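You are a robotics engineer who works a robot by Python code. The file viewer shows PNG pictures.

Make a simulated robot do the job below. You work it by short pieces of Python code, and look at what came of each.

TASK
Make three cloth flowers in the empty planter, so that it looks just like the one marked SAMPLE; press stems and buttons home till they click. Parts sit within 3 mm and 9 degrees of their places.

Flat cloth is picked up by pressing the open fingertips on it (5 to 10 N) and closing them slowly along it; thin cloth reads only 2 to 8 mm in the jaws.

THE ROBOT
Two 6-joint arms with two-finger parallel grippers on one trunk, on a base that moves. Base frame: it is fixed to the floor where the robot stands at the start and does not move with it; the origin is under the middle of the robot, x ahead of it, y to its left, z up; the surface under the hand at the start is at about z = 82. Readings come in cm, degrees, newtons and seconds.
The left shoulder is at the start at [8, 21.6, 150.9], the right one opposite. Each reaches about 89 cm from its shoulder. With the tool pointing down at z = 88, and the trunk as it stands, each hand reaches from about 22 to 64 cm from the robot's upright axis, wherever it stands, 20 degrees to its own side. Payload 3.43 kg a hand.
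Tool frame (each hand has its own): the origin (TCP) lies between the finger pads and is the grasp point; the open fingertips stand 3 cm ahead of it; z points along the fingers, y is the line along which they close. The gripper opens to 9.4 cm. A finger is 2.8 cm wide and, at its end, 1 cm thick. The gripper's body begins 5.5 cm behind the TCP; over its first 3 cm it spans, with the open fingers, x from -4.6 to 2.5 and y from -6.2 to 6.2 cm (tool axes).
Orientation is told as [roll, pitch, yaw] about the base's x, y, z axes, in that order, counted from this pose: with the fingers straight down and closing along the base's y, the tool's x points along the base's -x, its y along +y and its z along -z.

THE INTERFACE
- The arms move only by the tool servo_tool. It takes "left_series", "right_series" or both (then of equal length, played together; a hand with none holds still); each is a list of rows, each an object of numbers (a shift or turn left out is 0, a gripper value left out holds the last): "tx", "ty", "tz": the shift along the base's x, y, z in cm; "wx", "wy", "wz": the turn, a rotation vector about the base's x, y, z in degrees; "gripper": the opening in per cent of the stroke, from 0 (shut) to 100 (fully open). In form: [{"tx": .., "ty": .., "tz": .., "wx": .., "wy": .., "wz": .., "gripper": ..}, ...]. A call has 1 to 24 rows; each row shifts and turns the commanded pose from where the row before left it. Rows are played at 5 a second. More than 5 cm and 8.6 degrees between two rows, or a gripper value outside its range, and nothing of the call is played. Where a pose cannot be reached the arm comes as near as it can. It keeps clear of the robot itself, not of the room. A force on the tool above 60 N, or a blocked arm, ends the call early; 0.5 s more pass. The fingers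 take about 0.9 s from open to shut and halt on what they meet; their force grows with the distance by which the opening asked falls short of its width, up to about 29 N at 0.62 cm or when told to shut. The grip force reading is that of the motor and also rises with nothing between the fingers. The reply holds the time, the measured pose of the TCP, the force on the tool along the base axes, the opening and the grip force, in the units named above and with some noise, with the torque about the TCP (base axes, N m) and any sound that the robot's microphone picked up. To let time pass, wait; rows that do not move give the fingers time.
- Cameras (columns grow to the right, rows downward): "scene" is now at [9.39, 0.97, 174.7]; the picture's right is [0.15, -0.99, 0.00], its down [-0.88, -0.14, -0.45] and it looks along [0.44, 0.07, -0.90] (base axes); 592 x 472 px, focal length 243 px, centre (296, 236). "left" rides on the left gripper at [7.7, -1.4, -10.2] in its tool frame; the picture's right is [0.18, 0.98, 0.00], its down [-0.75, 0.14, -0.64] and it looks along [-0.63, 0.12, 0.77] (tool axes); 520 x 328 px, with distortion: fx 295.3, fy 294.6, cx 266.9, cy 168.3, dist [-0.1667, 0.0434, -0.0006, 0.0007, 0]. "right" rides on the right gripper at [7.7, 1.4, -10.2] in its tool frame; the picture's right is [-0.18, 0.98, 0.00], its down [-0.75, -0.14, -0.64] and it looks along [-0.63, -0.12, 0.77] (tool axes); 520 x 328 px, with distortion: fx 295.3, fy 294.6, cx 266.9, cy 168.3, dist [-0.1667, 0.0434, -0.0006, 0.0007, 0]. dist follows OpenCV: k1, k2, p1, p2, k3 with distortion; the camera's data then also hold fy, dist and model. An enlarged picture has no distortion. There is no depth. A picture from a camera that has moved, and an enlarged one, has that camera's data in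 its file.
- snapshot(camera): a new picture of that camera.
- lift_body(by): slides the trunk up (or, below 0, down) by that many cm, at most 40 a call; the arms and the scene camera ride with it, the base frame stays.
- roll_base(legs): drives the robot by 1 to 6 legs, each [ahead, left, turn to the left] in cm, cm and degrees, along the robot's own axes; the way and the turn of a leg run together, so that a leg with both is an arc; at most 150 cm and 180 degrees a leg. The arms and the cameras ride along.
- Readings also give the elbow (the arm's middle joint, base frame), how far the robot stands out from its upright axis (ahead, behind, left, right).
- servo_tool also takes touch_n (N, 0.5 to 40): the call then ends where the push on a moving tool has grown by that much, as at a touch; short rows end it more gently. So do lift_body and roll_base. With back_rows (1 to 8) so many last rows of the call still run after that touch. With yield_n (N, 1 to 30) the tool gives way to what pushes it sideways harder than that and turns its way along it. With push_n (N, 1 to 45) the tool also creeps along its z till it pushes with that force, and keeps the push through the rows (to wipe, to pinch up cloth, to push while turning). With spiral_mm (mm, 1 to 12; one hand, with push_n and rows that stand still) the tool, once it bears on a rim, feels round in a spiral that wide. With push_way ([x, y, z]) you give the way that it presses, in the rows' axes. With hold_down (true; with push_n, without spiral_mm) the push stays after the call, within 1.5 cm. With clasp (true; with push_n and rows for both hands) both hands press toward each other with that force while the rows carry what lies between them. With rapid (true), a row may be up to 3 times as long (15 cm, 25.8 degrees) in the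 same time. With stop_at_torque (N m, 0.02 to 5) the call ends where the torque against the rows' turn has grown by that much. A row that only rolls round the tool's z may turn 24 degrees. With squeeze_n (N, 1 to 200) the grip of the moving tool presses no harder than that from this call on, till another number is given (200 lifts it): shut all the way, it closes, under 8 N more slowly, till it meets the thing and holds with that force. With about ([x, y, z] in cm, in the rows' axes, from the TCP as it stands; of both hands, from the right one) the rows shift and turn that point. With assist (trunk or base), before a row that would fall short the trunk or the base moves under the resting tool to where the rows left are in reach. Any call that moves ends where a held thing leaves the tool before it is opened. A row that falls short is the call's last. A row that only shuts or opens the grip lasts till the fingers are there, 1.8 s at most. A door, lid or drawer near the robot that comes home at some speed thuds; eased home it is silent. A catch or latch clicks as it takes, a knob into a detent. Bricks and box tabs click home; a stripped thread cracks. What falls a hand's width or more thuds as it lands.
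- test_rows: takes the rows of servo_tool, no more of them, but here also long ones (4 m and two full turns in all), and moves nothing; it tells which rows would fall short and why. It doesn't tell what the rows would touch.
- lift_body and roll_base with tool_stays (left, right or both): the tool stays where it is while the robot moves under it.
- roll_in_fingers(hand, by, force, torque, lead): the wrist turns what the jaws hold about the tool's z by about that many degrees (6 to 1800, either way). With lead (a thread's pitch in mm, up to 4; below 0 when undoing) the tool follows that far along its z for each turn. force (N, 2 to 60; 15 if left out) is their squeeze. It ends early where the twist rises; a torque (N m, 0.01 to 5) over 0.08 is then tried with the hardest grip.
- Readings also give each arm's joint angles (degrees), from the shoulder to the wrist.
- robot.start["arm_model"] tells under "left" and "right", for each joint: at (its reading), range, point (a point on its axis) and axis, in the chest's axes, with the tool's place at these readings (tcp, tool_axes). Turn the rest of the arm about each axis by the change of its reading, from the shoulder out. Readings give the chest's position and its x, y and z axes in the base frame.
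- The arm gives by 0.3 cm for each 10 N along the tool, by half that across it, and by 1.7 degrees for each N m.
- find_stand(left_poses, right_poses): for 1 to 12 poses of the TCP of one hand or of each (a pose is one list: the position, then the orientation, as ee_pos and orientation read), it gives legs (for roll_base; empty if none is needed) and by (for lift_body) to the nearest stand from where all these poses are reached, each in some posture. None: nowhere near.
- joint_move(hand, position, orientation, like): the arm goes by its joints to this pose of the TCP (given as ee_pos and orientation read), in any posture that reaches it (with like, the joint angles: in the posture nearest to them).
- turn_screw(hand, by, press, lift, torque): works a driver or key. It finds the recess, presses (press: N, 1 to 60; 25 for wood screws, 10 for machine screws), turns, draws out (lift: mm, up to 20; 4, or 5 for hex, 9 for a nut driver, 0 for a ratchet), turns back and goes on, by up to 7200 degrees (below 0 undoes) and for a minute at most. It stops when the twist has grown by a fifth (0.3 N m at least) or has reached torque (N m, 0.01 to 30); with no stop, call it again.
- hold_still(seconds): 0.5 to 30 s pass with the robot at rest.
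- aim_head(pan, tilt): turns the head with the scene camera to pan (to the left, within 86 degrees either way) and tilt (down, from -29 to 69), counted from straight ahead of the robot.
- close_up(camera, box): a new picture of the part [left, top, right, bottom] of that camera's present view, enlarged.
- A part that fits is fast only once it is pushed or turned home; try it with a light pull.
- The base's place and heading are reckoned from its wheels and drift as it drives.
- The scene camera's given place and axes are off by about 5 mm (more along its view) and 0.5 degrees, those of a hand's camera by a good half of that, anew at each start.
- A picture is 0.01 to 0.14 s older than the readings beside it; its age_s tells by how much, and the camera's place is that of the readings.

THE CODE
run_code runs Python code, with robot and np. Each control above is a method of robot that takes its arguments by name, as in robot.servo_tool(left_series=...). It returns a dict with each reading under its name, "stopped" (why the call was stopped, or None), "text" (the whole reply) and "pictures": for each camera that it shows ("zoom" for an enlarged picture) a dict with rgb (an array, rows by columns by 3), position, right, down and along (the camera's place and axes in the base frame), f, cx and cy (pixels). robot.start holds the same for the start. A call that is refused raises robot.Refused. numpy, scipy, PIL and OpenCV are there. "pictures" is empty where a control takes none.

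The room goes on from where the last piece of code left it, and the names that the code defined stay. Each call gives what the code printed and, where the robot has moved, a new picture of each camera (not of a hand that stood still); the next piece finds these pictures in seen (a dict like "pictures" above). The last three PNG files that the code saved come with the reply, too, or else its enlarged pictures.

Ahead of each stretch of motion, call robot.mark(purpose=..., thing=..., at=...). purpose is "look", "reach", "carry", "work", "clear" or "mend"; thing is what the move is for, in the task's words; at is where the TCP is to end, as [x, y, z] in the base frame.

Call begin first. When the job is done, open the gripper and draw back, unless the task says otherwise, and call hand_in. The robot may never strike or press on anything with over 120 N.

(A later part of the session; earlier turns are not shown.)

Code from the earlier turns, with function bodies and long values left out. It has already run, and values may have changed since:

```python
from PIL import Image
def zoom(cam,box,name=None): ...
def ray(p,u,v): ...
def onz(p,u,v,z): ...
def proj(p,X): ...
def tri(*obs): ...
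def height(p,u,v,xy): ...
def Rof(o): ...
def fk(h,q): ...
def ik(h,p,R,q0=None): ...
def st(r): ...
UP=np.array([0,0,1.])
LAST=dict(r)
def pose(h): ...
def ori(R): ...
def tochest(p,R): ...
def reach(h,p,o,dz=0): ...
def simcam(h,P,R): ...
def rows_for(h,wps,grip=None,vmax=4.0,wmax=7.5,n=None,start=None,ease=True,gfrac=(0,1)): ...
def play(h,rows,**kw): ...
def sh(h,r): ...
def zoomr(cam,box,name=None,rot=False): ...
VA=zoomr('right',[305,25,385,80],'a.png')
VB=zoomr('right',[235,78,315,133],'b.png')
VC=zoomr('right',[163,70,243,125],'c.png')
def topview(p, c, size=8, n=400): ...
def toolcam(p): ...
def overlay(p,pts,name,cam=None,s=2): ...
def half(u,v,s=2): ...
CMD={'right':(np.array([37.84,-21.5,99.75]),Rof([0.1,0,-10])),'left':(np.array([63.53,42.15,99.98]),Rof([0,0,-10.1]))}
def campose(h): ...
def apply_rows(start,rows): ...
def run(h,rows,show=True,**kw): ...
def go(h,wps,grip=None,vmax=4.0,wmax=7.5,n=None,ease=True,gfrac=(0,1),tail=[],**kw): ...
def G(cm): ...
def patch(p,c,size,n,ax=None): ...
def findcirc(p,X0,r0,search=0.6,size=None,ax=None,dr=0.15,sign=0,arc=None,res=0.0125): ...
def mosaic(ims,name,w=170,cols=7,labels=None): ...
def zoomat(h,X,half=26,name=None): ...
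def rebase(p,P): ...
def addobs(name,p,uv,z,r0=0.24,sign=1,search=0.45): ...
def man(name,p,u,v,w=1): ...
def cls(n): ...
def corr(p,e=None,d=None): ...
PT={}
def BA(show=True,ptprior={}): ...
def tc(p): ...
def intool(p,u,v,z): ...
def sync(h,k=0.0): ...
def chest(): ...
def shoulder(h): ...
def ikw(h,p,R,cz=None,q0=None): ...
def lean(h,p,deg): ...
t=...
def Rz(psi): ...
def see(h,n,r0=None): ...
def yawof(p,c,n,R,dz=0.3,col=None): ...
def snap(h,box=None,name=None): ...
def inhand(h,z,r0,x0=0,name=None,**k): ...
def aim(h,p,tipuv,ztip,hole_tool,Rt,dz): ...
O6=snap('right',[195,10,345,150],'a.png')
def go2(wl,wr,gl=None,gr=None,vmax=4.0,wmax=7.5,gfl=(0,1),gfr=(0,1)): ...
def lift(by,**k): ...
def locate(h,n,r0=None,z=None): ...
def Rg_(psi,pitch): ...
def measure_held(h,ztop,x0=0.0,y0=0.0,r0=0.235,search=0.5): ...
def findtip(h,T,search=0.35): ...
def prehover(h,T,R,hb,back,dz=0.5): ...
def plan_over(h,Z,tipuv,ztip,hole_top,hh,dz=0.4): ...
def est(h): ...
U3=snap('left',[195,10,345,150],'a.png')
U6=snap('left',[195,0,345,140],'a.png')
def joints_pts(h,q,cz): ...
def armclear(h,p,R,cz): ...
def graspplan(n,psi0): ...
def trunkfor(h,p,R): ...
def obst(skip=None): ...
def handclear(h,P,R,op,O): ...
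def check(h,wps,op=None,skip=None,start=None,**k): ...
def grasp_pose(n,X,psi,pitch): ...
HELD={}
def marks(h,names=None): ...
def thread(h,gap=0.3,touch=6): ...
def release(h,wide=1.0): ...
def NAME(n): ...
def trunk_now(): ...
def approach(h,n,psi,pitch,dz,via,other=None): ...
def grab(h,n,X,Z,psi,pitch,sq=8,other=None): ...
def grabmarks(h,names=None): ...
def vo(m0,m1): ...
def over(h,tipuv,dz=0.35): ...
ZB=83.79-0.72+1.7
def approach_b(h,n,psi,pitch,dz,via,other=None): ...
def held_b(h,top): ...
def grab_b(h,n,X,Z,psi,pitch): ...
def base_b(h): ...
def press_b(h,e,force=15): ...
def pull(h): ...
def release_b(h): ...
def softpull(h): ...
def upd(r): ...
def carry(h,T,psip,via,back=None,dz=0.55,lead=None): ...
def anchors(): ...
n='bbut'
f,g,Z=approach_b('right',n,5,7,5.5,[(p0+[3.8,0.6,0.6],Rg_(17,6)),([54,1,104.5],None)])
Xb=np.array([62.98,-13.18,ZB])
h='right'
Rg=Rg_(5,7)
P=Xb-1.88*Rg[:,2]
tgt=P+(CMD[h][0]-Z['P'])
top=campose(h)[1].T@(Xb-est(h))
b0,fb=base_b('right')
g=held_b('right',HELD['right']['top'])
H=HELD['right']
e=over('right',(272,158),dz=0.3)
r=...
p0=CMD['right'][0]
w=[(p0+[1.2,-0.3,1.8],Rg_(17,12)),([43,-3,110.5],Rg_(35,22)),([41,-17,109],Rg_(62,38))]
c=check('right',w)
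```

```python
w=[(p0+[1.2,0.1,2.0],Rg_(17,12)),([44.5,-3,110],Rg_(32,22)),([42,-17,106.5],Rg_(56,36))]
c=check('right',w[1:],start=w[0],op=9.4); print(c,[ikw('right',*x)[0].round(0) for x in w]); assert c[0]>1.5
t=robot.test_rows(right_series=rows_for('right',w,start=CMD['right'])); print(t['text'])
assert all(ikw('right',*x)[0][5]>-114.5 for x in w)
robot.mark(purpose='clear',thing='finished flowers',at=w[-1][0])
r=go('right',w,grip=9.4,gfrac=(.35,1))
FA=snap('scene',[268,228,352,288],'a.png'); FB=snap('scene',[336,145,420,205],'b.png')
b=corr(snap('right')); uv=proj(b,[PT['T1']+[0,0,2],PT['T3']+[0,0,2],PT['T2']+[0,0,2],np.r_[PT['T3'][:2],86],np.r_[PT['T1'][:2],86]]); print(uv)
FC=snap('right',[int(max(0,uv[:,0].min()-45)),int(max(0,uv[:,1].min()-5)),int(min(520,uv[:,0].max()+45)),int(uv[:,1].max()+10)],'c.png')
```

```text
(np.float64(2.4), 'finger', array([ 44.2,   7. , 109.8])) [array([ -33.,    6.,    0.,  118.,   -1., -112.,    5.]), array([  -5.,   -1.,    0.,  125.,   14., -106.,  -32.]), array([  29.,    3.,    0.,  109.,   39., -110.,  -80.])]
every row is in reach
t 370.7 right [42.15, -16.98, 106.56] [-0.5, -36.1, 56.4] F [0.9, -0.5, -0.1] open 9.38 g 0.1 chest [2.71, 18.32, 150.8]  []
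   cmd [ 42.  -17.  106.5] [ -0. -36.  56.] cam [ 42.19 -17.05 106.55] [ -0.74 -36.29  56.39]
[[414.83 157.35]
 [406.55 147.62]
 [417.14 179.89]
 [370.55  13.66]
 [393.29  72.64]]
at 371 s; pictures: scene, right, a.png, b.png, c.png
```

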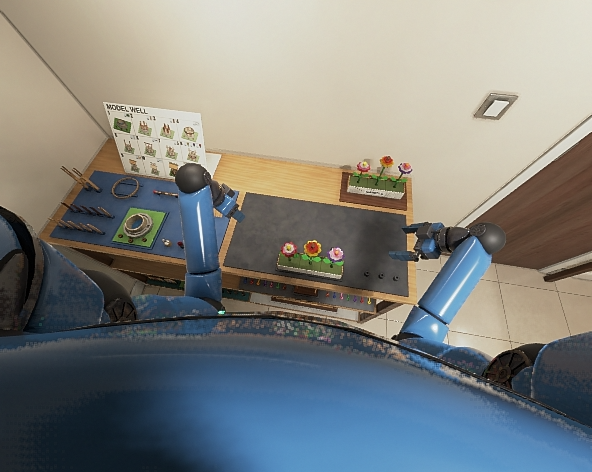

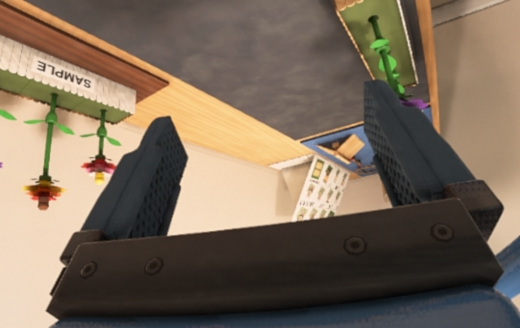

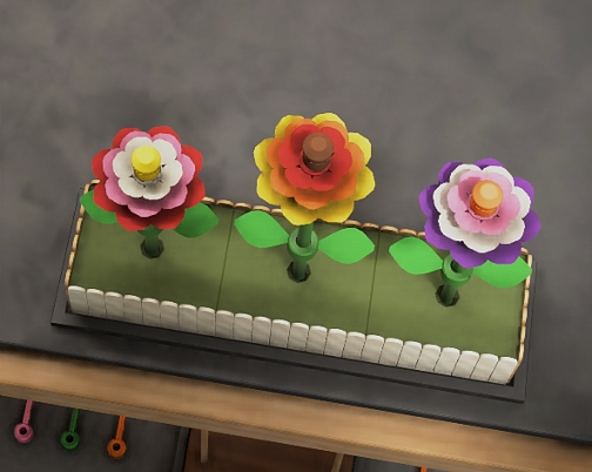

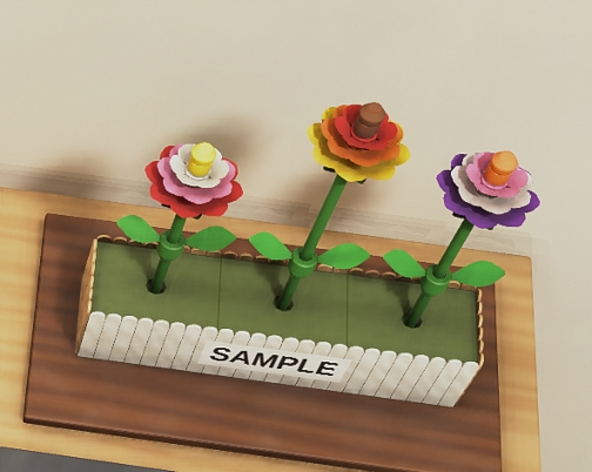

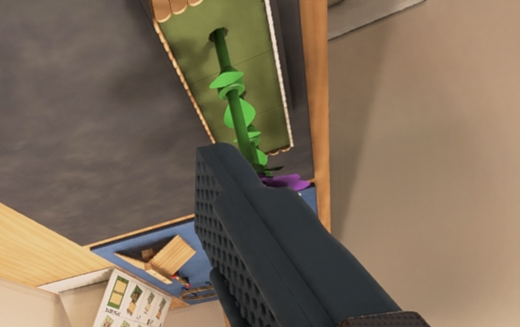

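```python
FD=snap('right',[0,85,135,225],'c.png'); FE=snap('right',[350,5,430,100],'b.png')
A_,B_=corr(FA),corr(FB)
tops=[tri((corr(VA),264,293),(B_,203,148)),tri((corr(VB),291,295),(B_,373,108)),tri((corr(VC),287,289),(B_,505,157))]; print(tops)
for (T,_),hole,leaf in zip(tops,[(156,287),(285,303),(412,320)],[(173,238),(304,257),(438,272)]):
    zh=height(B_,*hole,T)[2]; print('sample: leaf top',round(height(B_,*leaf,T)[2]-zh,2),'button top',round(T[2]-zh,2))
for T,h_,top,leaf in (('T1','h1',(146,158),None),('T2','h2',(317,144),(303,239)),('T3','h3',(488,191),(457,267))):
    print('mine: button top',round(height(A_,*top,PT[T])[2]-PT[h_][2],2),'leaf top',leaf and round(height(A_,*leaf,PT[T])[2]-PT[h_][2],2))
print('leaf tops by hand cameras',[round(height(corr(p),*uv,PT[T])[2]-PT['h2'][2],2) for p,uv,T in((U3,(251,138),'T1'),(U6,(254,134),'T2'),(O6,(253,152),'T3'))])
rows=[]
for p,C in((A_,[PT[T]+[0,0,0.95] for T in('T1','T2','T3')]),(B_,[t[0] for t in tops])):
    rows.append(np.hstack([topview(p,c-UP*2.2,size=8.4,n=300) for c in C]))
for p,C in((A_,[np.r_[PT[T][:2],91.7] for T in('T1','T2','T3')]),(B_,[np.r_[t[0][:2],tops[0][0][2]-7.9] for t in tops])):
    rows.append(np.hstack([topview(p,c,size=8.4,n=300)[80:220] for c in C]))
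Image.fromarray(np.vstack(rows)).save('a.png')
```

```text
[(array([ 80.96, -11.94,  99.21]), [0.04, 0.04]), (array([ 79.46, -19.85, 103.72]), [0.03, 0.03]), (array([ 78.02, -27.77, 101.34]), [0.01, 0.01])]
sample: leaf top 4.67 button top 12.31
sample: leaf top 4.35 button top 16.68
sample: leaf top 4.59 button top 14.42
mine: button top 11.97 leaf top None
mine: button top 16.55 leaf top 4.65
mine: button top 14.38 leaf top 4.23
leaf tops by hand cameras [np.float64(4.08), np.float64(3.84), np.float64(4.04)]
at 371 s; pictures: c.png, b.png, a.png
```

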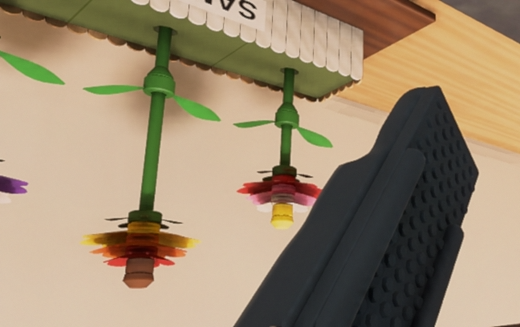

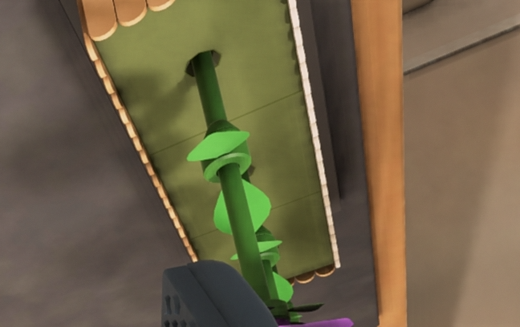

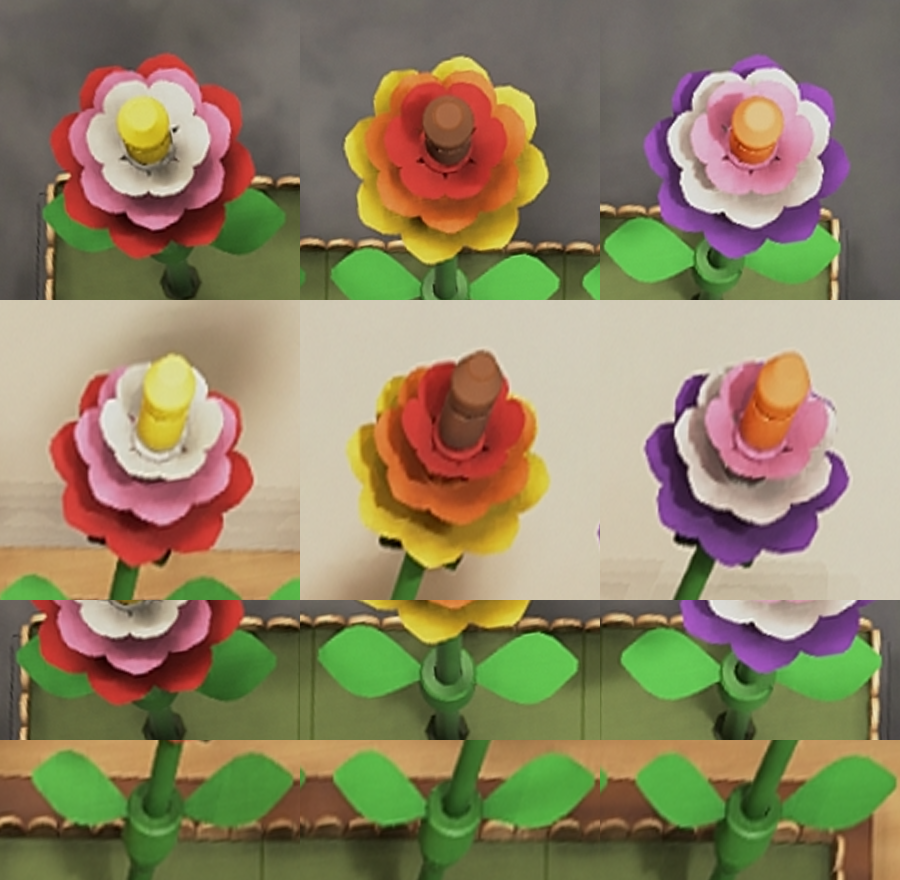

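```python
c=corr(FE); X=onz(c,203,64,PT['h3'][2]); print('mine right: hole',X,'leaf top',round(height(c,228,165,X)[2]-X[2],2))
c=corr(FD)
for T,hole,leaf,top in ((tops[1][0],(164,30),(158,91),(138,285)),(tops[0][0],(290,71),(286,122),(281,226))):
    z=height(c,*hole,T)[2]; print('sample: leaf top',round(height(c,*leaf,T)[2]-z,2),'button top',round(height(c,*top,T)[2]-z,2))
# earlier oblique hand view of the left flower's leaf hub and hole
FL=snap('left',[0,0,125,85],'a.png'); FM=snap('right',[365,40,405,90],'b.png')
print(LAST['left_opening'],LAST['right_opening'],LAST['left_force'],LAST['right_force'])
```

```text
mine right: hole [41.38  3.01 87.12] leaf top 4.3
sample: leaf top 4.37 button top 16.8
sample: leaf top 4.24 button top 12.28
5.39 9.38 [0.1, -0.3, -0.2] [0.9, -0.5, -0.1]
at 371 s; pictures: a.png, b.png
```

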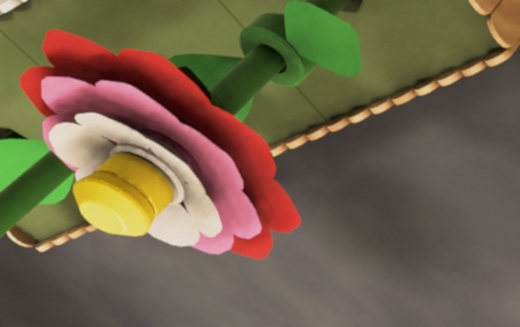

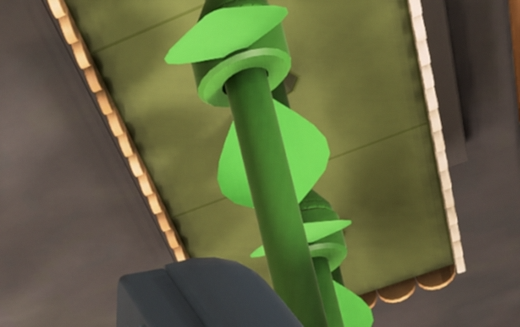

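Request:
hand_in()

```text
Handed in.
```

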